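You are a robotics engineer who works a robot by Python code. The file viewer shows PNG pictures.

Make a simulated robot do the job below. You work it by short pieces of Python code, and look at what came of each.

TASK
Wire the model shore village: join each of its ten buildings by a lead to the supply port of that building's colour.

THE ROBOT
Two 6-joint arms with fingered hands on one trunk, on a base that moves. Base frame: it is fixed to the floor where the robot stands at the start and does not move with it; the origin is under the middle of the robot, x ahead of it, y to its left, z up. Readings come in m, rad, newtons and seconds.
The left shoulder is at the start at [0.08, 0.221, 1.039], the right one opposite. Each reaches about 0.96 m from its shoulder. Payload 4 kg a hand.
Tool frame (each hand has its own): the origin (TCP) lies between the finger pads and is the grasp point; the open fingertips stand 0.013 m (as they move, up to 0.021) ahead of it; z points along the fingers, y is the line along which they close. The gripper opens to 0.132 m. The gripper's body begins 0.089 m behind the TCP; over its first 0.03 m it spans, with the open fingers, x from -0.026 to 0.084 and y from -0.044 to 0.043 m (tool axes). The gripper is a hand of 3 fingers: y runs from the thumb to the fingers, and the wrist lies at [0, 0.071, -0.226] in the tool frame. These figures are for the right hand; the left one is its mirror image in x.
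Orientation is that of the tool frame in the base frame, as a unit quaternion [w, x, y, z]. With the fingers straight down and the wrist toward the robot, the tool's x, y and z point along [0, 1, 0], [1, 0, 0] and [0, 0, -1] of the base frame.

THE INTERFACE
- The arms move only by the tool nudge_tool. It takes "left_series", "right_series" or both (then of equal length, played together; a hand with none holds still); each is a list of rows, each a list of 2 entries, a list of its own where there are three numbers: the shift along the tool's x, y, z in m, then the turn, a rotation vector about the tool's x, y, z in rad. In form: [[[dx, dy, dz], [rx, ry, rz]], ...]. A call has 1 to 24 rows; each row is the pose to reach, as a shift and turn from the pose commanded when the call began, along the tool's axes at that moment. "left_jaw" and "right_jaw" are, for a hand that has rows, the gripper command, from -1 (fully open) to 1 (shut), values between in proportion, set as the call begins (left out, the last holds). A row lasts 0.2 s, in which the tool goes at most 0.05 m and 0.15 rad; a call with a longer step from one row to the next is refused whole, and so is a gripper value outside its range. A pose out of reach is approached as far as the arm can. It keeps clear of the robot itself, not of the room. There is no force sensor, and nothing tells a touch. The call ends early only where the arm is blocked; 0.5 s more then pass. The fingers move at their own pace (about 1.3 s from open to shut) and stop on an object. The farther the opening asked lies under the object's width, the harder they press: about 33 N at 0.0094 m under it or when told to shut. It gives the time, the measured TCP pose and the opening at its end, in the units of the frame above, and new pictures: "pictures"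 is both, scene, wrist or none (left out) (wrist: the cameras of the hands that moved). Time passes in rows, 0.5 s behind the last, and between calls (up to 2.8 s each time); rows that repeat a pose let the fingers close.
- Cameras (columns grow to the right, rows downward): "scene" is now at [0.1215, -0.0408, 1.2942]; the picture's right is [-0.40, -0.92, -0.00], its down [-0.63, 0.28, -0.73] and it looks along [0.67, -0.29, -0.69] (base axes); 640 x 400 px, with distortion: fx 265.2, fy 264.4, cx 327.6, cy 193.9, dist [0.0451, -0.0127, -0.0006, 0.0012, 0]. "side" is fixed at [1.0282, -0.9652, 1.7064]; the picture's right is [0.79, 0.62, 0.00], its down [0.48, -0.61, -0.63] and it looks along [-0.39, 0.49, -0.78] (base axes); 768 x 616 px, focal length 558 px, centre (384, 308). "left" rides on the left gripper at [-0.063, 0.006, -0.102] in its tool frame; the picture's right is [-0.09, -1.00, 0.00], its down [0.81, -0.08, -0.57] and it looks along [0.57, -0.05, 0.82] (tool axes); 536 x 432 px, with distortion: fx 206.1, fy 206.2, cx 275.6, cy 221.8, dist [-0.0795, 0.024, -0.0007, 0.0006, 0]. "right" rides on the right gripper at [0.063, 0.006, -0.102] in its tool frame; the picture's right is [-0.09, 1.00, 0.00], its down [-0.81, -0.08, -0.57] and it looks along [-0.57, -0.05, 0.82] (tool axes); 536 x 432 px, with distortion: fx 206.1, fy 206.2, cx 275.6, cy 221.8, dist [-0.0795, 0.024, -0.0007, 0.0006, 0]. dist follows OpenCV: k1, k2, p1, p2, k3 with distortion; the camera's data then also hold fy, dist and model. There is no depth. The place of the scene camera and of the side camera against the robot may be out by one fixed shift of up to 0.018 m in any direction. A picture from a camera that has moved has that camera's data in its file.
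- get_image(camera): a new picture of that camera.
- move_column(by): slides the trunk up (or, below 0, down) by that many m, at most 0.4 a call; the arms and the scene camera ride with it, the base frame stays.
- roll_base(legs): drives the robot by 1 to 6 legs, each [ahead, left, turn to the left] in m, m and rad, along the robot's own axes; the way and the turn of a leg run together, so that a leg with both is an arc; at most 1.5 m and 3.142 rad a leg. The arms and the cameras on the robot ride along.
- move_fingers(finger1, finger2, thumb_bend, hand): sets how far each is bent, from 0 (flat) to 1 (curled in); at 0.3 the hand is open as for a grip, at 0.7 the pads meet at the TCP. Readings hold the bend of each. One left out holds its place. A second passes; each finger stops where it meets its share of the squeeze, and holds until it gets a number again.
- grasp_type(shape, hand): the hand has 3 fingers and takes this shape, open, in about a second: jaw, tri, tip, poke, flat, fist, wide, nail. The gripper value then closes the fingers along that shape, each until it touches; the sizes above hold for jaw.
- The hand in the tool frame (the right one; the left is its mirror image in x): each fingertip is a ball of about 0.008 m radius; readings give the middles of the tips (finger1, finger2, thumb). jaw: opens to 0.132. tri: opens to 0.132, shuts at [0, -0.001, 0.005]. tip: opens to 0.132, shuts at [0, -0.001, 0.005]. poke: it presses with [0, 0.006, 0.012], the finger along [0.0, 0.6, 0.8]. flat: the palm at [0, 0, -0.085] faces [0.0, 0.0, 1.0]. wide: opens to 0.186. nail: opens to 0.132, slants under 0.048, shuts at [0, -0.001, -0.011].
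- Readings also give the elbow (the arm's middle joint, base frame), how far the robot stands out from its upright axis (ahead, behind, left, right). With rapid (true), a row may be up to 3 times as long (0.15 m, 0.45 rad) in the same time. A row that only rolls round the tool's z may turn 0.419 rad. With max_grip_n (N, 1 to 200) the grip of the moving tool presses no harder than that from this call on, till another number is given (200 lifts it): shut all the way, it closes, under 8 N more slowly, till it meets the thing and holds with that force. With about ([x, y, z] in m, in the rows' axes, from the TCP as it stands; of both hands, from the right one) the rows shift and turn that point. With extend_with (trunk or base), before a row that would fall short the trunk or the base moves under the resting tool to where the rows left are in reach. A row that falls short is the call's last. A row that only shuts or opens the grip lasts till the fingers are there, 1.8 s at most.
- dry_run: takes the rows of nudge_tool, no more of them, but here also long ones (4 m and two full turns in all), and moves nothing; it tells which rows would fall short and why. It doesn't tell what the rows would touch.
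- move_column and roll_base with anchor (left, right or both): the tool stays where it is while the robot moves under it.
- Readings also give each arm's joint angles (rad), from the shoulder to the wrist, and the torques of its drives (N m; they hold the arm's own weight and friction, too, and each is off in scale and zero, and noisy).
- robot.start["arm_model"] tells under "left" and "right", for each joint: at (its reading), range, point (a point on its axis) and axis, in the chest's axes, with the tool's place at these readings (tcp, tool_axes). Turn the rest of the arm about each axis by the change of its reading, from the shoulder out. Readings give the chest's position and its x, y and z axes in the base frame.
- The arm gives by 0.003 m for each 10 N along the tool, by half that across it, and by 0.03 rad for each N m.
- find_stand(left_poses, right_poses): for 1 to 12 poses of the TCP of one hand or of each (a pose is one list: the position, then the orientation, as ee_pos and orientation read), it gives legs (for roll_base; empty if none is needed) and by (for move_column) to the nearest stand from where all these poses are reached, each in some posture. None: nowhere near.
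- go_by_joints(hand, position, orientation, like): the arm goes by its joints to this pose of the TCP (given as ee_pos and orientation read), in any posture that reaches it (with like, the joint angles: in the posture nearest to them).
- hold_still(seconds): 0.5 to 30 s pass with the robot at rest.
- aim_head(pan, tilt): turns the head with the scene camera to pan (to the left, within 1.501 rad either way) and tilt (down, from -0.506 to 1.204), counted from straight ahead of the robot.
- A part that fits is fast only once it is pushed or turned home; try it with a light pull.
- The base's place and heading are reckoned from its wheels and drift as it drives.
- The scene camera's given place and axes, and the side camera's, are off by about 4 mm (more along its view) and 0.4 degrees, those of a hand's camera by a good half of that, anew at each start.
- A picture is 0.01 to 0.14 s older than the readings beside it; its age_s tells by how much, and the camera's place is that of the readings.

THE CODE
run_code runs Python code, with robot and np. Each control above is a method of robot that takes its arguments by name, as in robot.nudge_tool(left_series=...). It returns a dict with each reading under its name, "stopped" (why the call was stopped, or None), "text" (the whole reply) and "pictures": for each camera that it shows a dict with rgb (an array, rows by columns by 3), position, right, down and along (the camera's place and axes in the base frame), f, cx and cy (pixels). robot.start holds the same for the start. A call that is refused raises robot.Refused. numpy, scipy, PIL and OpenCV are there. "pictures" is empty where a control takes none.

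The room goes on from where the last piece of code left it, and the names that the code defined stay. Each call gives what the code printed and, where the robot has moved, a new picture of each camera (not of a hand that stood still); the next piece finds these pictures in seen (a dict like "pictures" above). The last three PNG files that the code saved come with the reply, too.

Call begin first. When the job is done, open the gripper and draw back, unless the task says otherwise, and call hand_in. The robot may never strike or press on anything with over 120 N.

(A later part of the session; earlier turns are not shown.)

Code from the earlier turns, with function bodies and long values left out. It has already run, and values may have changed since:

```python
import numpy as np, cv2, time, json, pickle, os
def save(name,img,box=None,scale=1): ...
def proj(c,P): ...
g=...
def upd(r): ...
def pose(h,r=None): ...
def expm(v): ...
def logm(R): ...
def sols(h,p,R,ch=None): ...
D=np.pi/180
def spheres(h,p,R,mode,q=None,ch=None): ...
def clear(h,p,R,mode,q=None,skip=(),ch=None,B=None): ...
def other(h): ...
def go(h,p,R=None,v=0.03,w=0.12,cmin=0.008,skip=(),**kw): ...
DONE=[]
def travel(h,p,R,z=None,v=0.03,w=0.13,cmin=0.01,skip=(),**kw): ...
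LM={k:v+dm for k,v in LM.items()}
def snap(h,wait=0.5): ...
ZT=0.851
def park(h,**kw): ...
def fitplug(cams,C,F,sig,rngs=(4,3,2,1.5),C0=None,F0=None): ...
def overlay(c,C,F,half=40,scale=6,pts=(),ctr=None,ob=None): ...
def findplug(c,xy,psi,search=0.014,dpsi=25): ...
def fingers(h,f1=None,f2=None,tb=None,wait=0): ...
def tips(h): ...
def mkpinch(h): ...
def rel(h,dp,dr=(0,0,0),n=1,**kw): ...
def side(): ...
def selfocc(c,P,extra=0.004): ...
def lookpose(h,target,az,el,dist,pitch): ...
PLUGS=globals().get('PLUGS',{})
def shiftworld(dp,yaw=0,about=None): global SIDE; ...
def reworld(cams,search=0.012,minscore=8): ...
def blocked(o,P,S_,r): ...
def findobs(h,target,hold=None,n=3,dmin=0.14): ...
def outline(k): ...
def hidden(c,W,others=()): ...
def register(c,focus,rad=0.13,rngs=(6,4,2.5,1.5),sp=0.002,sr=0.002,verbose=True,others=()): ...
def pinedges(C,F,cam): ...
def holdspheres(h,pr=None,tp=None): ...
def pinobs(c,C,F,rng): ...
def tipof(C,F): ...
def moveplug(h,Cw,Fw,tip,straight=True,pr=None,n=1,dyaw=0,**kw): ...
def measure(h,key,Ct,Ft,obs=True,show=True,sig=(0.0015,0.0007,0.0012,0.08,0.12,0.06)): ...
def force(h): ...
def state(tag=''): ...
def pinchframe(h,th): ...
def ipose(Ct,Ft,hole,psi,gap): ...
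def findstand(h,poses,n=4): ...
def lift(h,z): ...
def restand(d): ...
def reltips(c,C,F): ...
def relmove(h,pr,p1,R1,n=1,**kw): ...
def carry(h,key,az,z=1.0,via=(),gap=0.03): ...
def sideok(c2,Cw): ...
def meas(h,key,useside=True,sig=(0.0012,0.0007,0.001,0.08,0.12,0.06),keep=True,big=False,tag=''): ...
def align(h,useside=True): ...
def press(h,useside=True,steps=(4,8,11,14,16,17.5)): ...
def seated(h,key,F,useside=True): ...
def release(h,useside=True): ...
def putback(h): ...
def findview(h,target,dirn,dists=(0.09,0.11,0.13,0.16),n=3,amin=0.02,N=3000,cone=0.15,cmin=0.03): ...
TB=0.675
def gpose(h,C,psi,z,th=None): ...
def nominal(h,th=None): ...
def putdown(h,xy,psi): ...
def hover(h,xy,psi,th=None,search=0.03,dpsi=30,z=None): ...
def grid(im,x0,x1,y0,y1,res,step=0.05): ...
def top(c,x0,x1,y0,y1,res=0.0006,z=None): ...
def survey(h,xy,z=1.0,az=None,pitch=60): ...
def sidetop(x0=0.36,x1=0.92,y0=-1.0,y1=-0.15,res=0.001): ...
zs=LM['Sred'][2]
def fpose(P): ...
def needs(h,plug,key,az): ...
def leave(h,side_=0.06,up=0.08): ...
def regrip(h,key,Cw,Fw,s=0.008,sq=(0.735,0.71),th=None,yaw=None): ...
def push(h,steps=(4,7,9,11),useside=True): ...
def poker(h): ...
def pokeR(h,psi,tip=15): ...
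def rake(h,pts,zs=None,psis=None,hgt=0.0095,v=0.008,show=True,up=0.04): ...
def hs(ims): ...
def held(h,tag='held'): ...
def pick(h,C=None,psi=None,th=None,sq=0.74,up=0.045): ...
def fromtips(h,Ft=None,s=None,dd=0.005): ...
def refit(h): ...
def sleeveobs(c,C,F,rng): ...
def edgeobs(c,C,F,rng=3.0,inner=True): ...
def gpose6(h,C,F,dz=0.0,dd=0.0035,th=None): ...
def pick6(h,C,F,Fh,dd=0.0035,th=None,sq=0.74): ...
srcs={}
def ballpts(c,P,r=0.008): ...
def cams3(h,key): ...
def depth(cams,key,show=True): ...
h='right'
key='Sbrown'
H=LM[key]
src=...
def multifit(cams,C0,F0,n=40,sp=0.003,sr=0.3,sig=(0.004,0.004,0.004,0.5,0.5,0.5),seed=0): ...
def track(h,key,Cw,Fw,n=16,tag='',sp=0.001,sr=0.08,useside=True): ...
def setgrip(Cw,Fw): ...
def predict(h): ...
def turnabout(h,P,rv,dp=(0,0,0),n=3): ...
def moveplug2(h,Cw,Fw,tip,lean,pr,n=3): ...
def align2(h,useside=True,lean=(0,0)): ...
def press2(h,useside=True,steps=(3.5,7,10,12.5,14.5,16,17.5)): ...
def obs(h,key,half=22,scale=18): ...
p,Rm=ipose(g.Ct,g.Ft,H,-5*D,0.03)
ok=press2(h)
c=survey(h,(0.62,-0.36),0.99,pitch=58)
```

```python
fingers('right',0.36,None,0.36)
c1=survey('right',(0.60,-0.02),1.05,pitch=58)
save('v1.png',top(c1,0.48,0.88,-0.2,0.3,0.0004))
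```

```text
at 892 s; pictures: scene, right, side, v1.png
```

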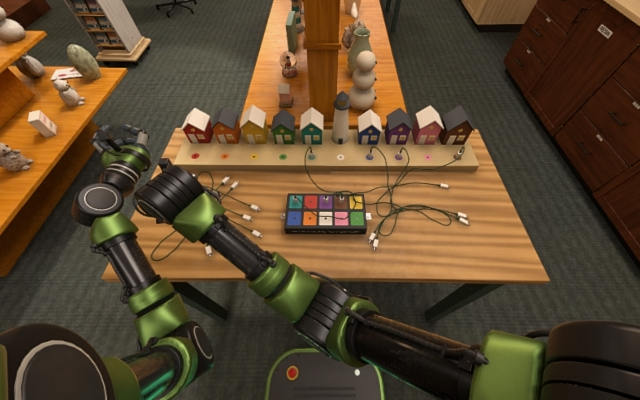

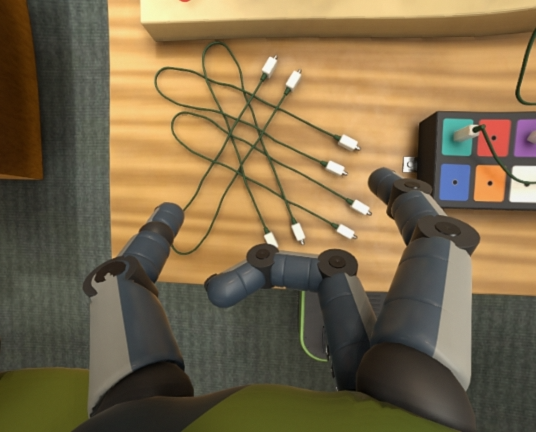

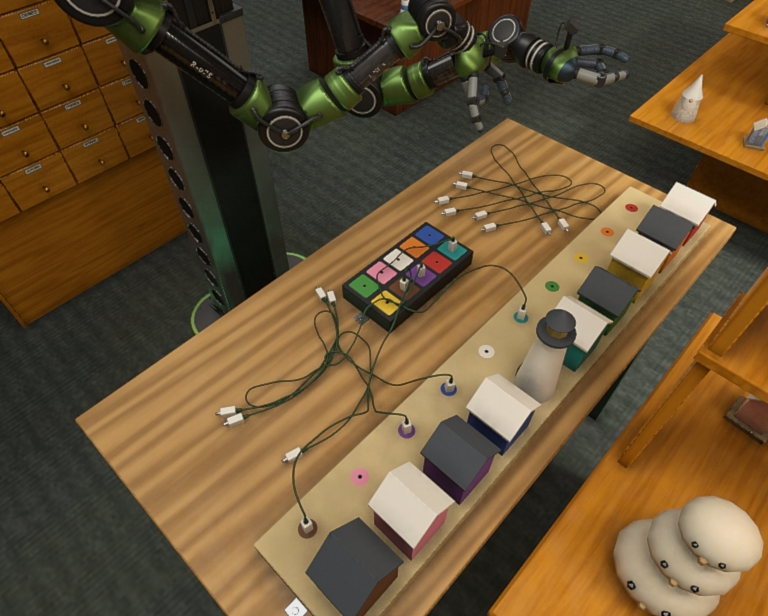

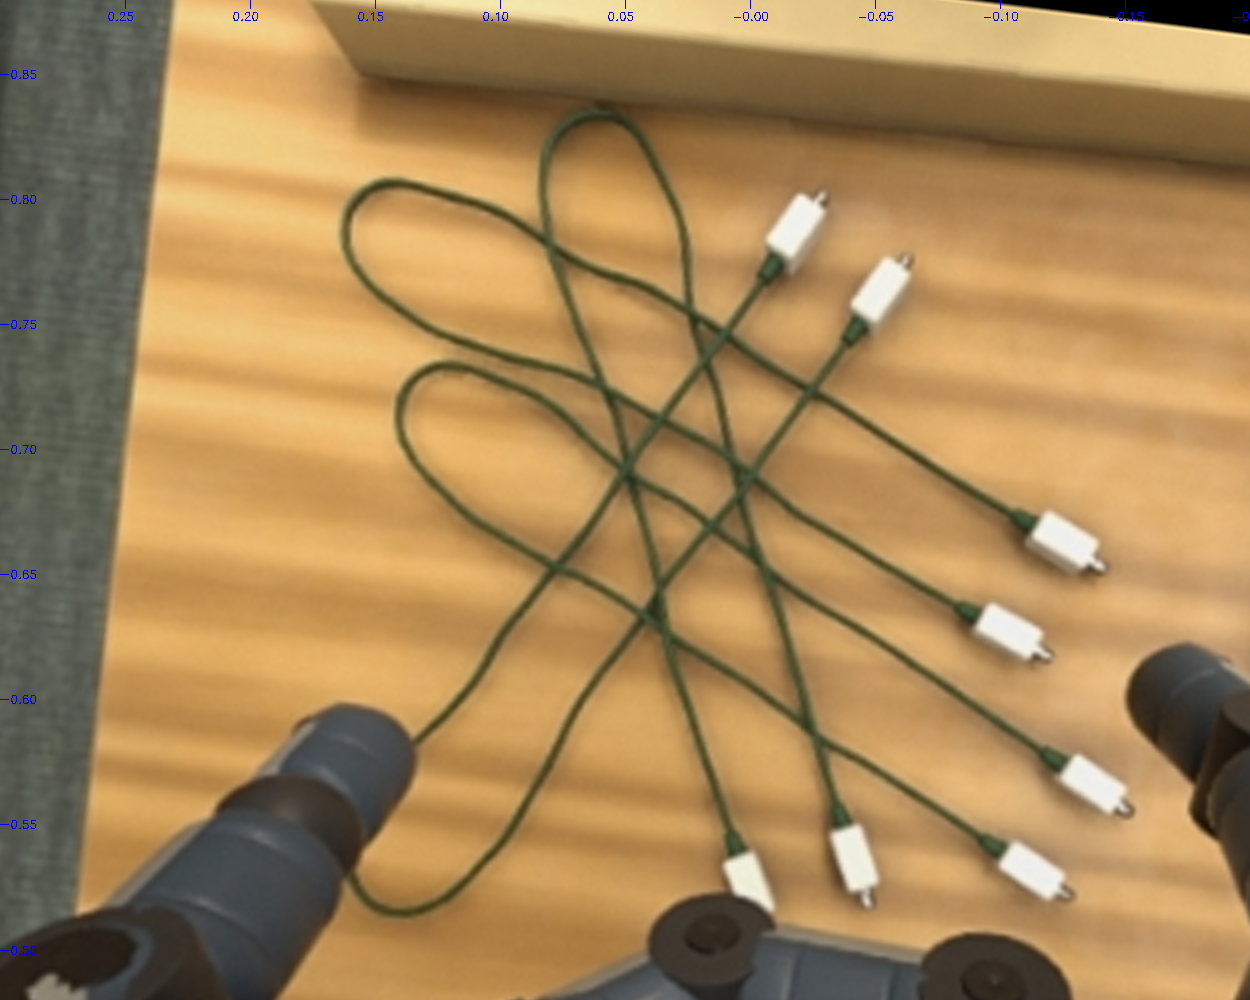

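```python
c2_=survey('right',(0.665,0.02),0.905,pitch=58)
im=top(c2_,0.60,0.82,-0.07,0.12,0.00018,z=ZT+0.004)
save('v1.png',im)
for nm,xy,ps in [('G1',(0.786,-0.018),-35),('G2',(0.762,-0.052),-35),('H1',(0.535,-0.04),-163),('H2',(0.525,0.0),-160),('I1',(0.662,-0.125),-120),('I2',(0.627,-0.103),-120),('J1',(0.566,-0.137),-122),('J2',(0.532,-0.113),-122)]:
    C,psi,F,info=findplug(c1,xy,ps*D,0.008,15); PLUGS[nm]=(C,psi); print(nm,C.round(4),round(psi/D),round(info['score']))
```

```text
G1 [ 0.7875 -0.0175  0.857 ] -34 142
G2 [ 0.7624 -0.0514  0.857 ] -35 141
H1 [ 0.5372 -0.0415  0.857 ] -161 148
H2 [0.5264 0.0006 0.857 ] -159 123
I1 [ 0.6634 -0.1249  0.857 ] -122 145
I2 [ 0.6274 -0.1029  0.857 ] -119 149
J1 [ 0.567  -0.1362  0.857 ] -123 145
J2 [ 0.5325 -0.1116  0.857 ] -123 148
at 894 s; pictures: scene, right, side, v1.png
```

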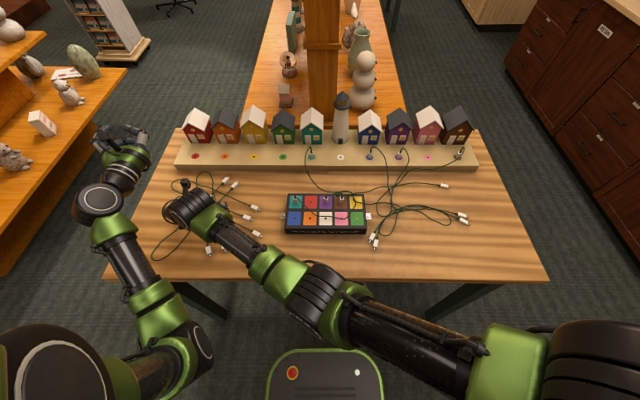

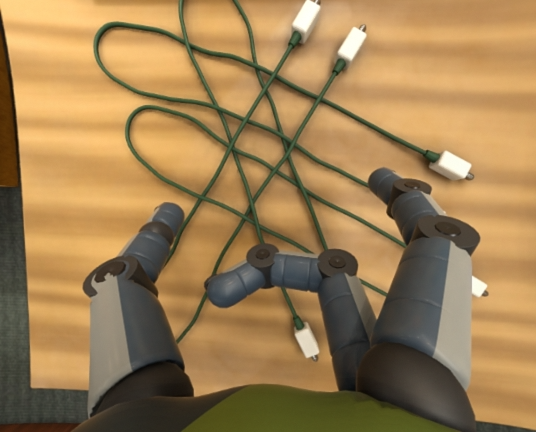

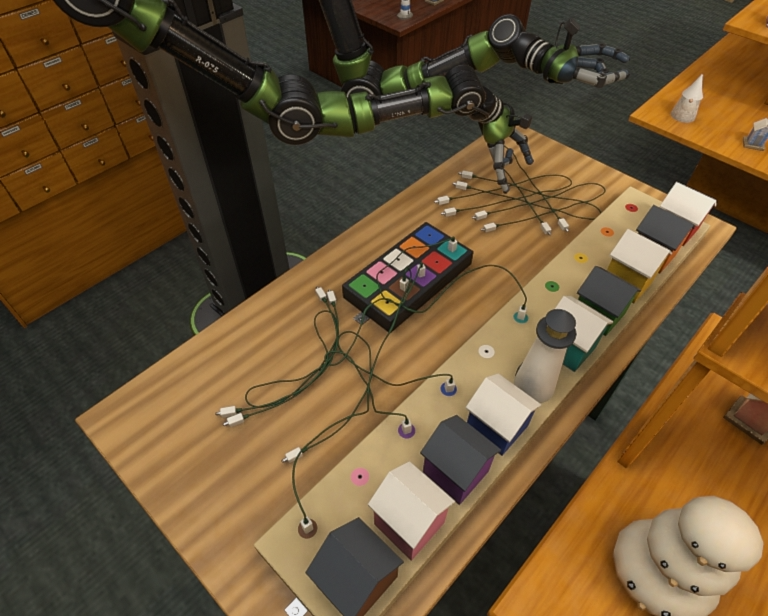

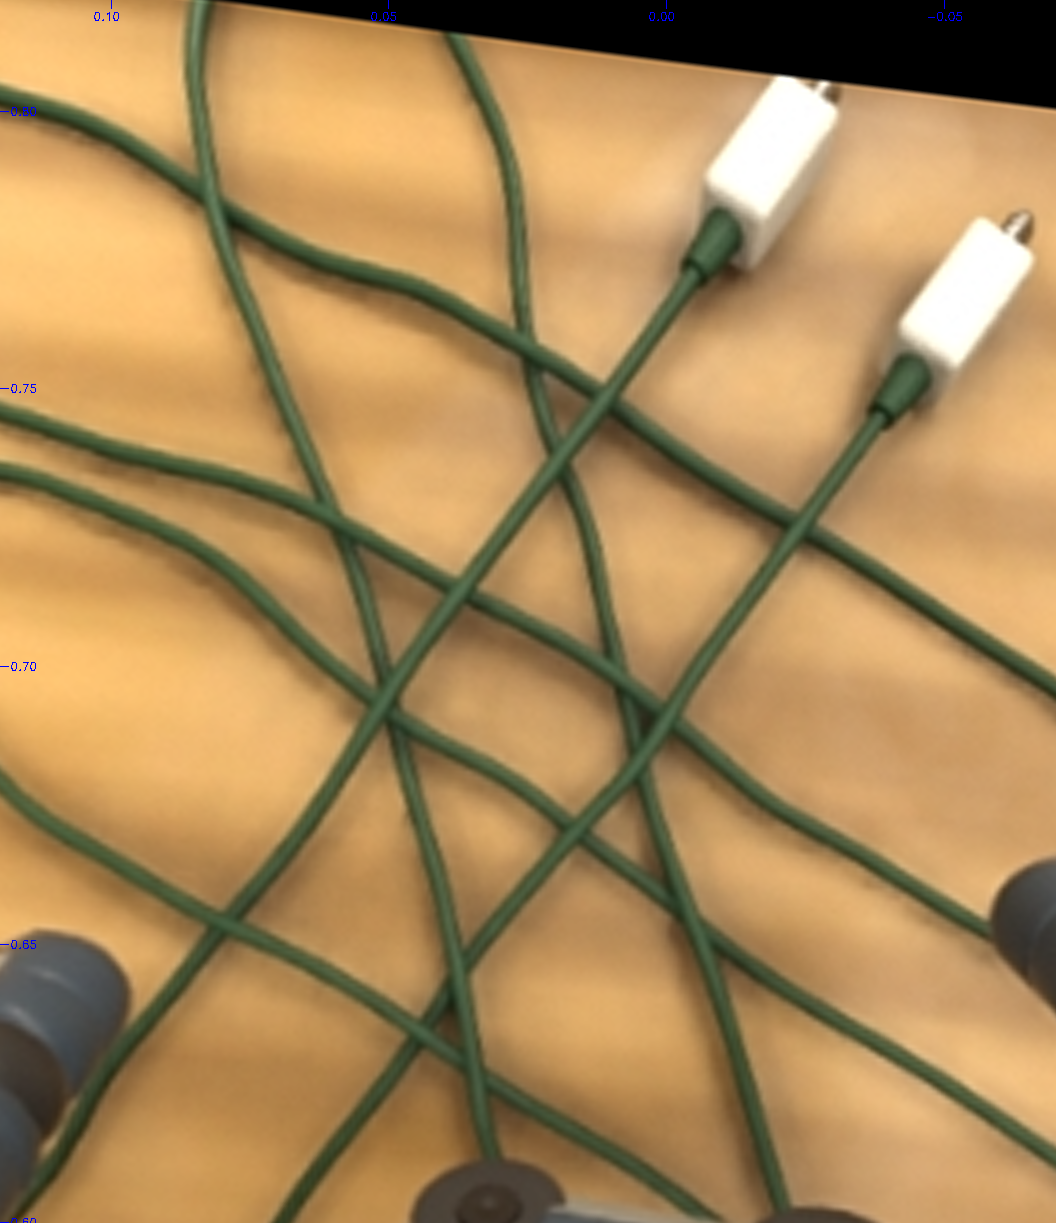

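```python
import time; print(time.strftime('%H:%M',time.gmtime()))
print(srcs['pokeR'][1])
h='right'; lift(h,1.0); poker(h)
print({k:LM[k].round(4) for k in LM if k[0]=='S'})
zs=LM['Sred'][2]
rake(h,[(0.604,-0.465),(0.635,-0.458),(0.664,-0.448)],zs=zs,hgt=0.0085)
c=survey(h,(0.60,-0.40),0.99,pitch=58); save('v1.png',top(c,0.53,0.76,-0.58,-0.22,0.0003,z=0.893))
```

```text
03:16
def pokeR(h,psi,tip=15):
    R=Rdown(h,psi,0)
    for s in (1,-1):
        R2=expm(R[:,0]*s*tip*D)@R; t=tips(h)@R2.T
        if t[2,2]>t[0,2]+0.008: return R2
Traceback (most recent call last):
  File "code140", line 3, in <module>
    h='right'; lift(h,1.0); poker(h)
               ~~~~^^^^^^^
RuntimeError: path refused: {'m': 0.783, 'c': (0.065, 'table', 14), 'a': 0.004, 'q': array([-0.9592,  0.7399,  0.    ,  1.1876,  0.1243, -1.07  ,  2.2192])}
at 894 s; pictures: none, as the robot has not moved
```

```python
p,R=pose(h); go(h,[p[0],-0.12,0.96],v=0.025); lift(h,1.0); poker(h)
print({k:LM[k].round(4) for k in LM if k[0]=='S'})
zs=LM['Sred'][2]
rake(h,[(0.604,-0.465),(0.635,-0.458),(0.664,-0.448)],zs=zs,hgt=0.0085)
c=survey(h,(0.60,-0.40),0.99,pitch=58); save('v1.png',top(c,0.53,0.76,-0.58,-0.22,0.0003,z=0.893))
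```

```text
{'Steal': array([ 0.6497, -0.2617,  0.891 ]), 'Sred': array([ 0.6446, -0.3095,  0.891 ]), 'Spurple': array([ 0.6395, -0.3573,  0.891 ]), 'Sbrown': array([ 0.6343, -0.4052,  0.891 ]), 'Syellow': array([ 0.6292, -0.4529,  0.8911]), 'Sblue': array([ 0.59  , -0.2553,  0.8911]), 'Sorange': array([ 0.5848, -0.3031,  0.891 ]), 'Swhite': array([ 0.5797, -0.3509,  0.8911]), 'Spink': array([ 0.5745, -0.3987,  0.8912]), 'Sgreen': array([ 0.5694, -0.4465,  0.8911])}
rake psi 120
start err [ 0.3 -0.7 -1.4]
at 912 s; pictures: scene, right, side, r.png, v1.png
```

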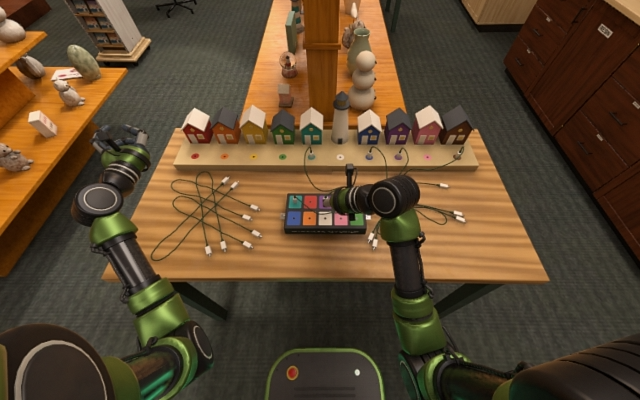

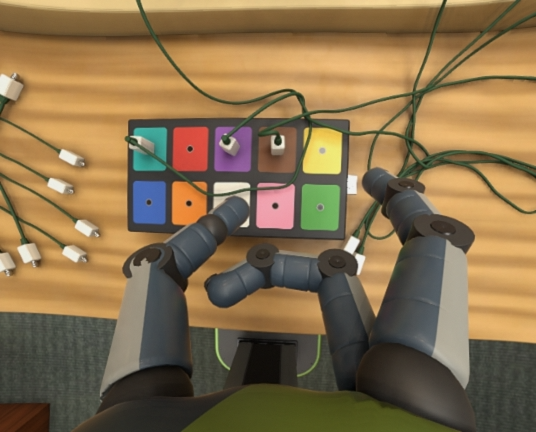

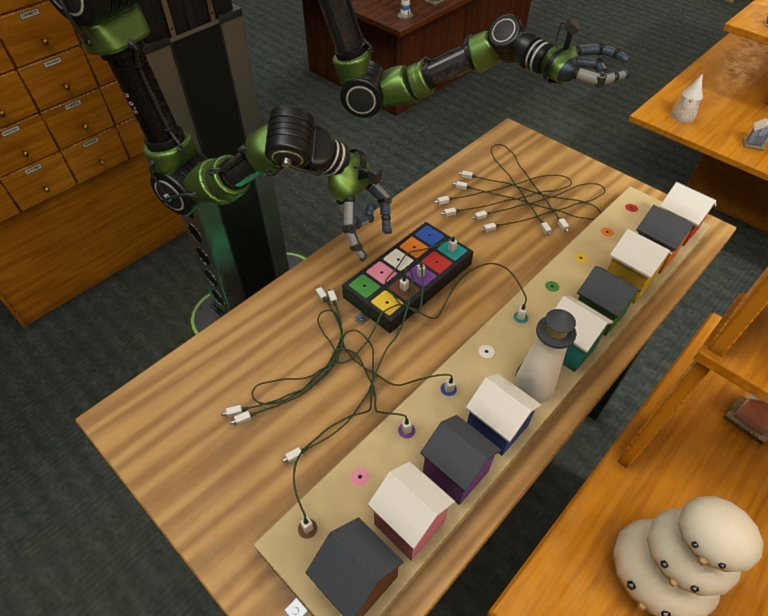

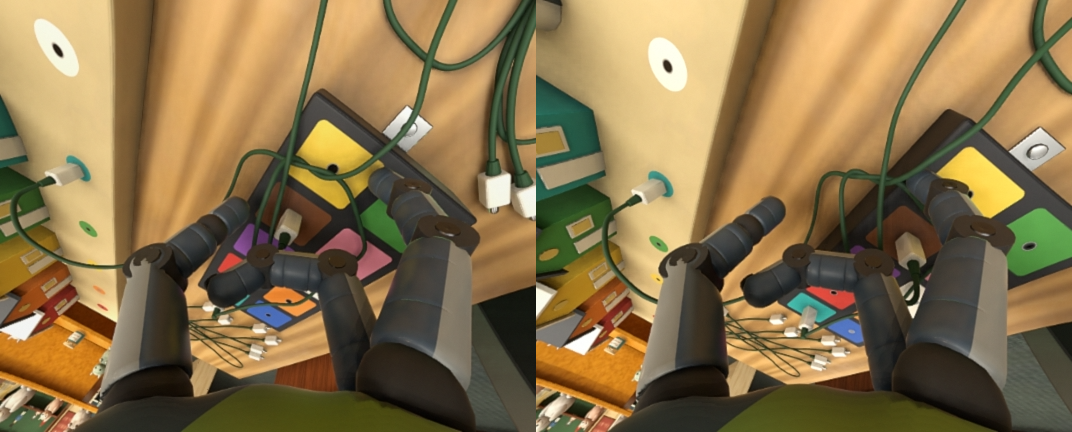

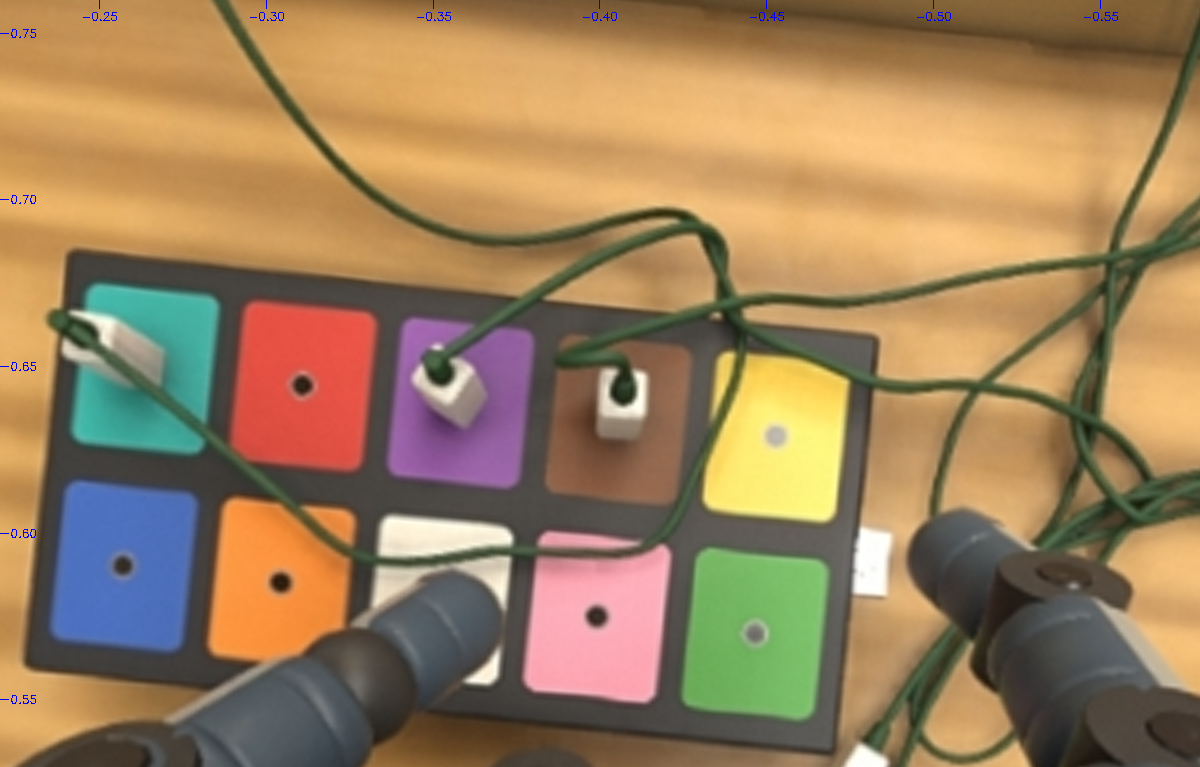

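```python
park('right'); h='left'
for az in (-30,-20,-10,0): print('G1',az,findstand(h,needs(h,'G1','Hyellow',az),2))
for az in (-20,-10,0,10): print('G2',az,findstand(h,needs(h,'G2','Syellow',az),2))
```

```text
G1 -30 [(-0.35, 0.48, array([0., 0., 0.]), 1.36), (-0.318, 0.46, array([ 0.  ,  0.  , -0.02]), 1.34)]
G1 -20 [(-0.35, 0.58, array([0., 0., 0.]), 1.36), (-0.318, 0.53, array([ 0.  ,  0.  , -0.02]), 1.34)]
G1 -10 [(-0.35, 0.58, array([0., 0., 0.]), 1.36), (-0.318, 0.53, array([ 0.  ,  0.  , -0.02]), 1.34)]
G1 0 [(-0.35, 0.58, array([0., 0., 0.]), 1.36), (-0.318, 0.53, array([ 0.  ,  0.  , -0.02]), 1.34)]
G2 -20 [(-0.35, 0.53, array([0., 0., 0.]), 1.36), (-0.318, 0.48, array([ 0.  ,  0.  , -0.02]), 1.34)]
G2 -10 [(-0.35, 0.53, array([0., 0., 0.]), 1.36), (-0.318, 0.48, array([ 0.  ,  0.  , -0.02]), 1.34)]
G2 0 [(-0.35, 0.37, array([0., 0., 0.]), 1.36), (-0.318, 0.41, array([ 0.  ,  0.  , -0.02]), 1.34)]
G2 10 [(-0.298, 0.42, array([-0.  , -0.  ,  0.22]), 1.58), (-0.252, 0.44, array([-0.06 , -0.101, -0.   ]), 1.36)]
at 917 s; pictures: scene, right, side
```

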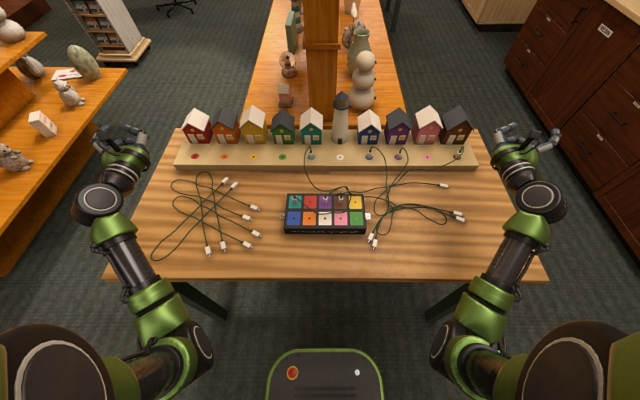

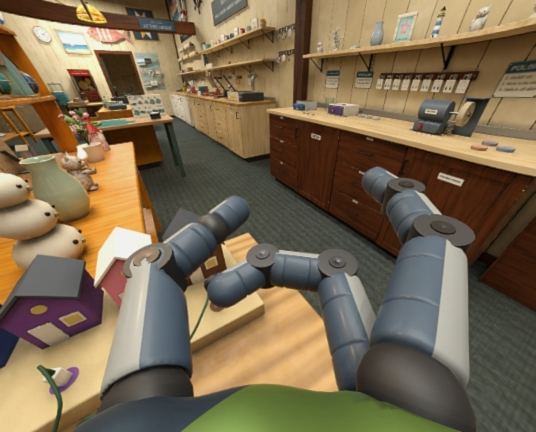

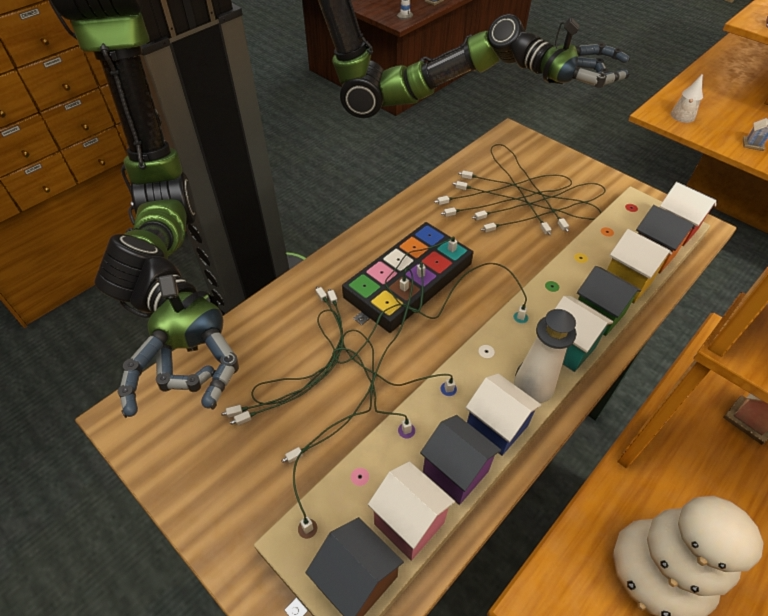

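```python
C,psi=hover(h,*PLUGS['G1'],search=0.01,dpsi=10); pick(h)
```

```text
plug [ 0.7869 -0.0171  0.857 ] -35.3 rms 0.96 score 122
tips [[1.2, 19.5, -3.8], [-3.0, -16.2, -3.7]] err 3.0 -0.5 -0.9
tips [[-2.6, 20.9, -3.3], [-8.8, -16.0, -4.0]] err -2.8 -0.3 -0.6
tips [[0.5, 19.2, -4.3], [-2.1, -14.8, -4.0]] err 3.9 0.9 -0.6
held gap 28.2 dev [-0.  -0.   0.1] [-2.6 -1.6 -0.5] rms 0.71 tips [[-10.5, 7.8, -4.6], [-12.0, -20.1, -8.1]]
at 937 s; pictures: scene, left, side, p.png
```

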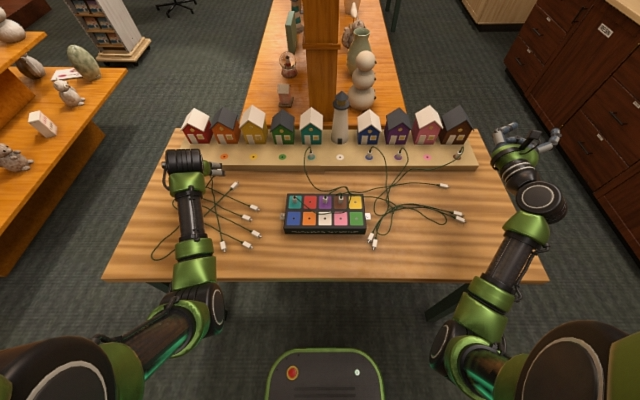

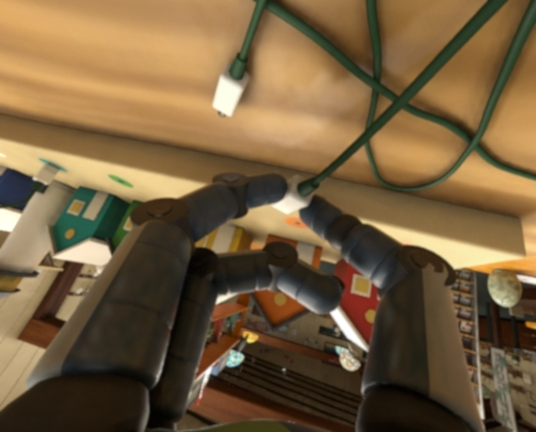

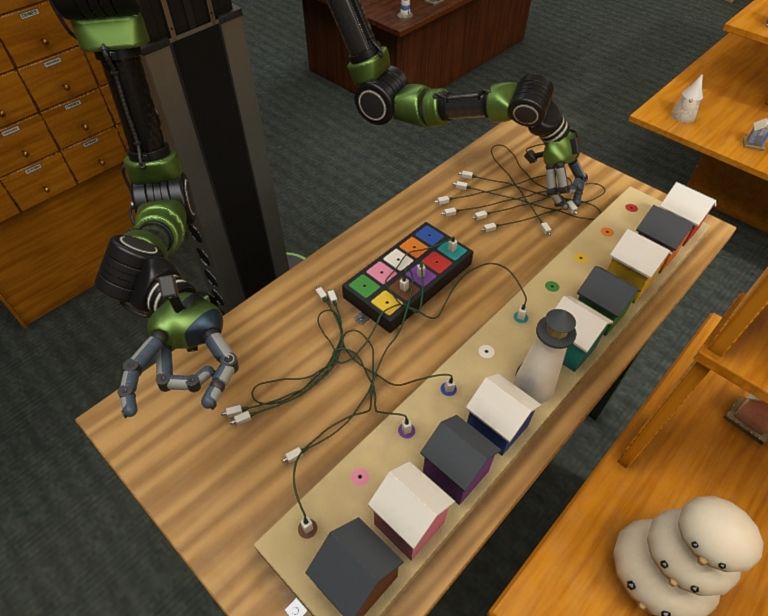

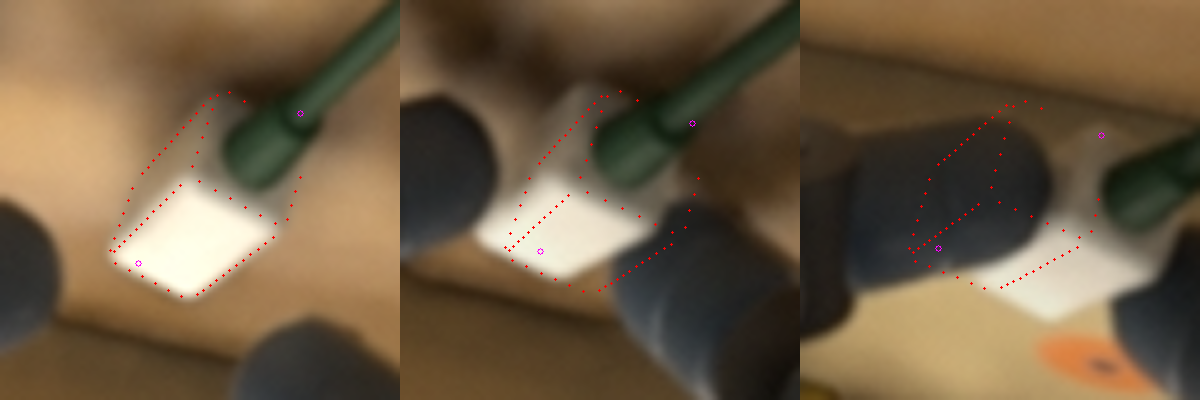

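```python
print(tips(h),g.r['left_bend']); im=refit(h); save('p.png',im)
```

```text
[[-0.0119  0.0014  0.0008]
 [ 0.0117 -0.0224 -0.0446]
 [ 0.0003 -0.024  -0.0001]] [0.74, 1.0, 0.56]
refit [25.4, 25.3, 25.2, 25.2, 25.1] [ 0.1  0.  -0.5] [-1.4 -1.1  3.6] tips [[-5.3, 14.5, -4.0], [-7.1, -13.6, -4.7]]
at 938 s; pictures: scene, side, p.png
```

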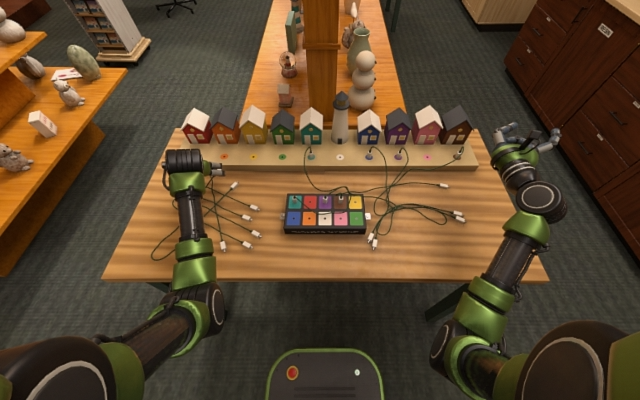

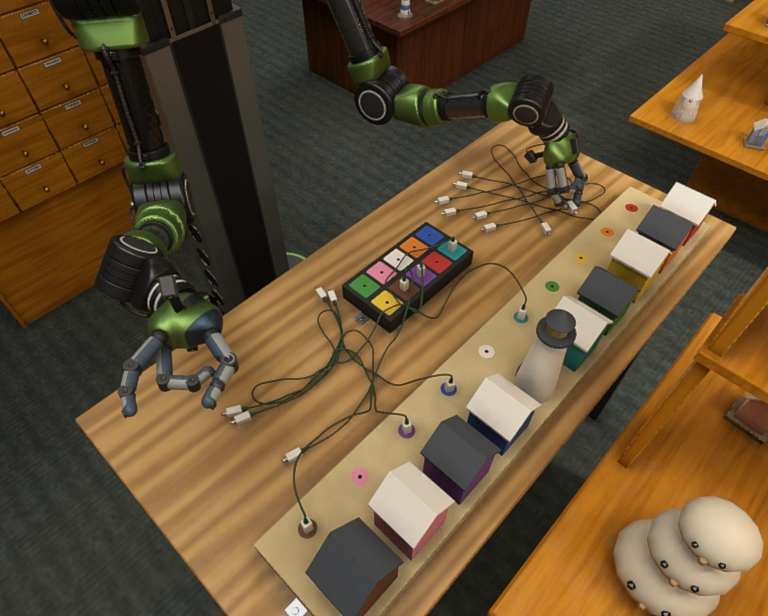

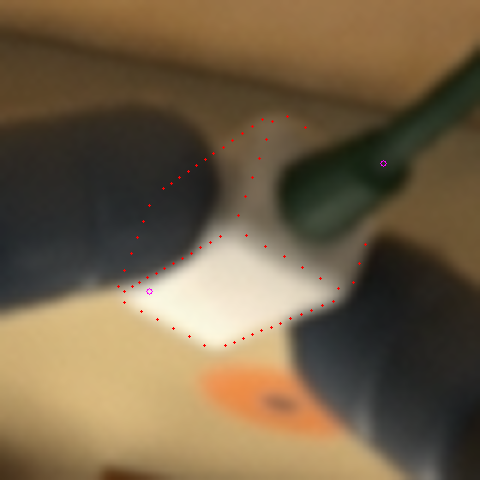

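```python
fingers(h,None,None,TB,wait=0.5); tp=tips(h); print(tp,g.r['left_bend'],1000*np.linalg.norm(tp[0]-tp[2])); im=refit(h); save('p.png',im)
```

```text
[[-0.0119  0.0045  0.0033]
 [ 0.0117 -0.0224 -0.0446]
 [ 0.0002 -0.0192  0.0065]] [0.72, 1.0, 0.66] 26.801865606707306
refit [22.8, 22.8, 22.7, 22.7, 22.7] [ 0.5  0.7 -0.6] [-4.3 -1.2  6.3] tips [[-5.1, 13.7, -3.3], [-8.0, -12.9, -5.3]]
at 939 s; pictures: scene, side, p.png
```

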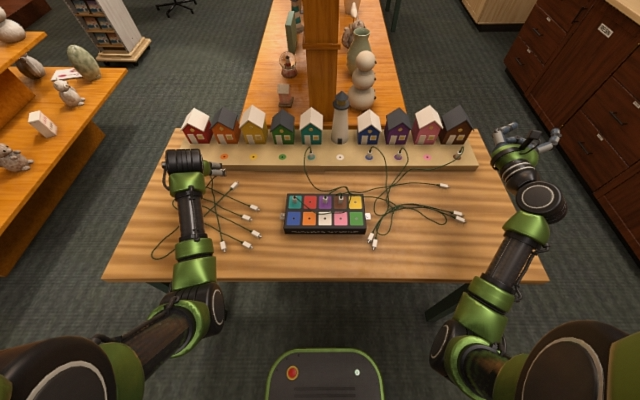

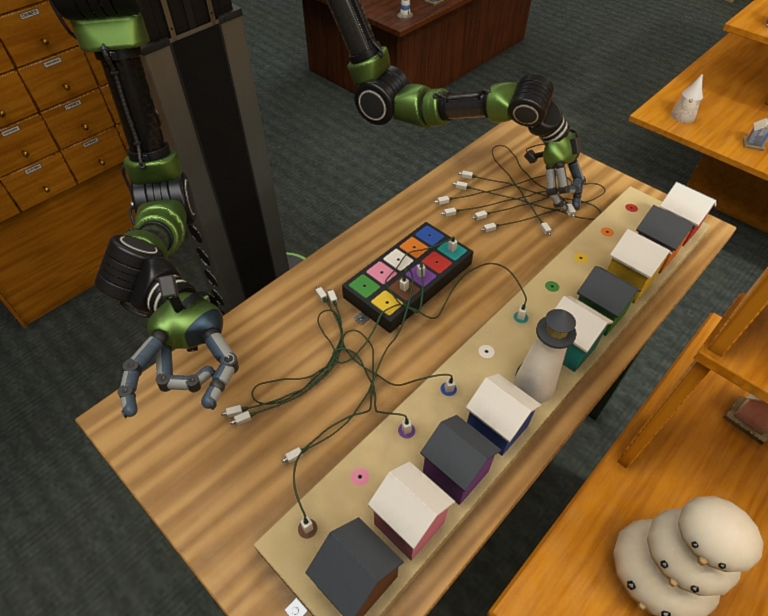

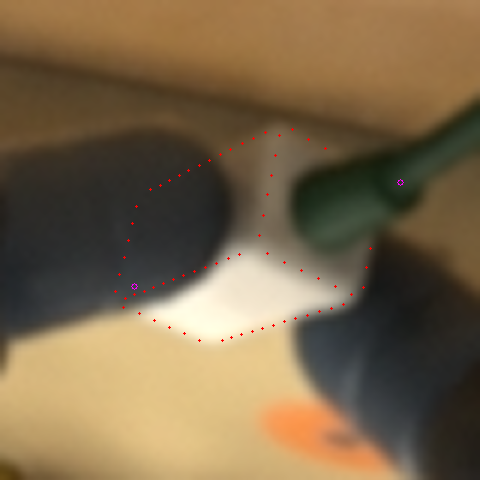

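```python
key='Hyellow'; H=LM[key]
def homecheck(h,key,azs):
    for az in azs:
        p,R=ipose(g.Ct,g.Ft,LM[key],az*D,-0.0092); print(az,[round(m,2) for m,q in sols(h,p,R) if q[5]<0],clear(h,p,R,'pinch',skip=(key,)),clear(h,p,R,'pinch',skip=('supply','base',key)))
homecheck(h,key,(-20,-10,0))
carry(h,key,-10*D,z=0.96); align2(h)
```

```text
-20 [0.59] (0.0025010314268694243, 'base', 2) (0.025002065300517233, 'houses', 0)
-10 [0.79] (0.0025010314268694243, 'base', 2) (0.028914367964636048, 'houses', 0)
0 [1.0] (0.0025010314268694243, 'base', 2) (0.03276850352686639, 'houses', 0)
 reg 58 [-0.2 -1.1  0.9] own [ 3.1  0.1 29.3] [2.1 0.3] rms 1.06 d [-0.  -0.4  0.6] [-3. -2.  0.] tq [20.   9.2]
 sc 34/26 n13 tip [-0.7  0.4 14.9] lean [ 0.8 -1.6] tips [[-3.3, 13.0, -1.1], [-6.1, -12.8, -6.3]] hz 41.5 gap 26.5 tq [20.6  9.2]
 sc 33/22 n14 tip [-0.7 -1.2  5.5] lean [ 0.4 -2.1] tips [[-3.3, 13.2, -0.6], [-5.2, -12.6, -6.9]] hz 31.7 gap 26.5 tq [20.2  9. ]
 sc 28/22 n13 tip [ 0.8 -1.   1.8] lean [ 0.4 -3.6] tips [[-4.0, 13.7, -0.4], [-5.2, -12.0, -7.1]] hz 28.3 gap 26.5 tq [20.4  9. ]
 sc 31/23 n7 tip [-1.   2.6  1.5] lean [-0.9  0.4] tips [[-3.1, 13.0, -0.2], [-6.0, -12.6, -6.9]] hz 28.2 gap 26.5 tq [20.3  9. ]
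 sc 30/24 n12 tip [ 0.2 -0.2  2.4] lean [-0.3 -0.6] tips [[-3.4, 13.2, -0.4], [-6.0, -12.4, -7.0]] hz 29.1 gap 26.5 tq [20.1  9. ]
clear at home (0.001395225816264398, 'base', 2)
at 955 s; pictures: scene, left, side, m.png
```

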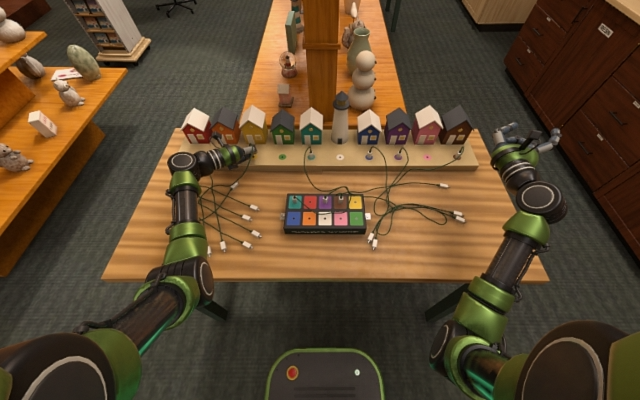

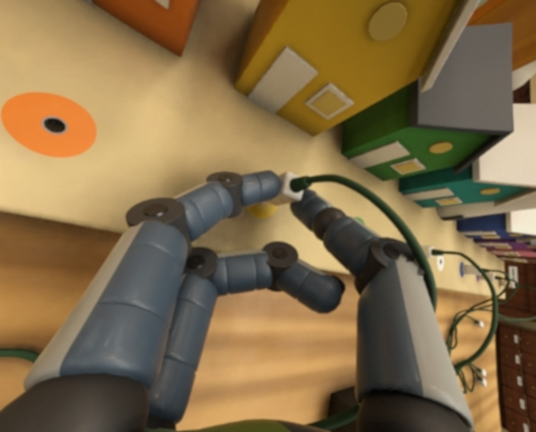

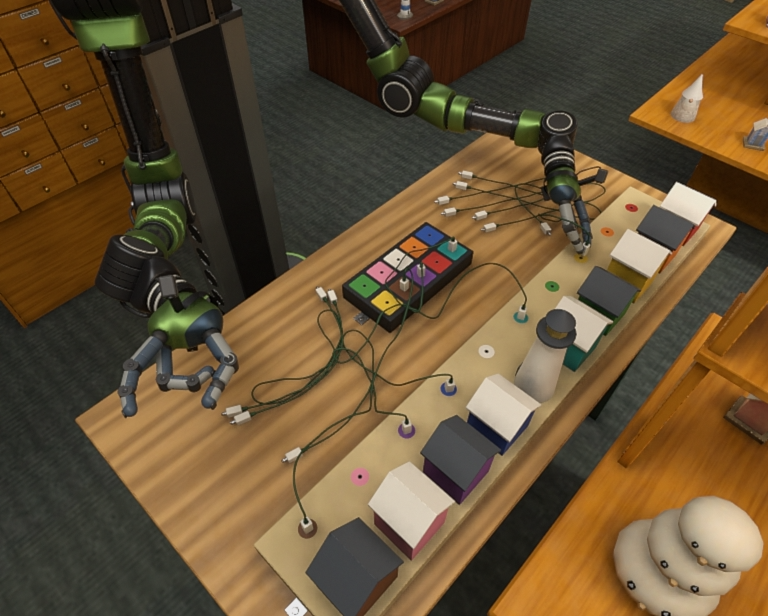

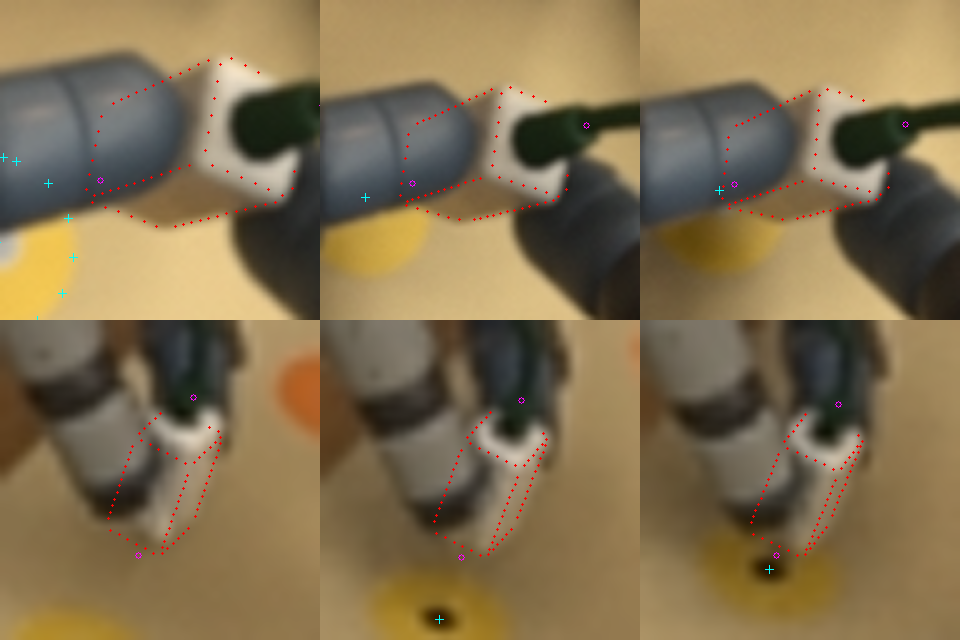

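```python
o=findobs('right',H,n=5)
for x in o: print(round(x[0],2),x[1].round(3),x[3])
_,po,Ro,_=o[0]
travel('right',po,Ro,cmin=0.02); upd(robot.hold_still(seconds=0.5))
Cw,Fw=track(h,key,*predict(h)); im=obs(h,key); save('v1.png',im)
print('est lateral',g.err@g.rt*1000)
```

```text
5.11 [ 0.747 -0.143  0.89 ] {'daz': 80, 'el': 32, 'dist': 0.21, 'fam': 'i', 't': 30, 'dy': 0, 'm': 1.16, 'a': 0.065, 'cl': (0.028971570462885905, 'table', 14)}
5.53 [ 0.764 -0.139  0.914] {'daz': 80, 'el': 40, 'dist': 0.21, 'fam': 'i', 't': 30, 'dy': 0, 'm': 1.15, 'a': 0.04, 'cl': (0.04363504489346999, 'Steal', 26)}
5.55 [ 0.747 -0.115  0.914] {'daz': 80, 'el': 40, 'dist': 0.21, 'fam': 'i', 't': 30, 'dy': 30, 'm': 0.81, 'a': 0.038, 'cl': (0.02903162576235025, 'Steal', 25)}
5.56 [ 0.75  -0.173  0.89 ] {'daz': 80, 'el': 32, 'dist': 0.21, 'fam': 'i', 't': 30, 'dy': -30, 'm': 0.69, 'a': 0.062, 'cl': (0.028971570462885905, 'table', 14)}
5.77 [ 0.783 -0.192  0.914] {'daz': 95, 'el': 40, 'dist': 0.21, 'fam': 'i', 't': 30, 'dy': -30, 'm': 1.19, 'a': 0.047, 'cl': (0.03234726381598171, 'base', 14)}
 sc 28/22 n8 tip [ 0.6 -0.8  2.4] lean [ 0.1 -2.5] tips [[-3.9, 13.5, -0.7], [-5.6, -12.3, -6.7]] hz 29.1 gap 26.5 tq [20.4  8.9]
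obs reg 68 [ 0.5  0.4 -0.1] right dir [ 0.28 -0.96  0.  ] mm/px 0.87
est lateral 0.9038390197537517
at 964 s; pictures: scene, right, side, v1.png
```

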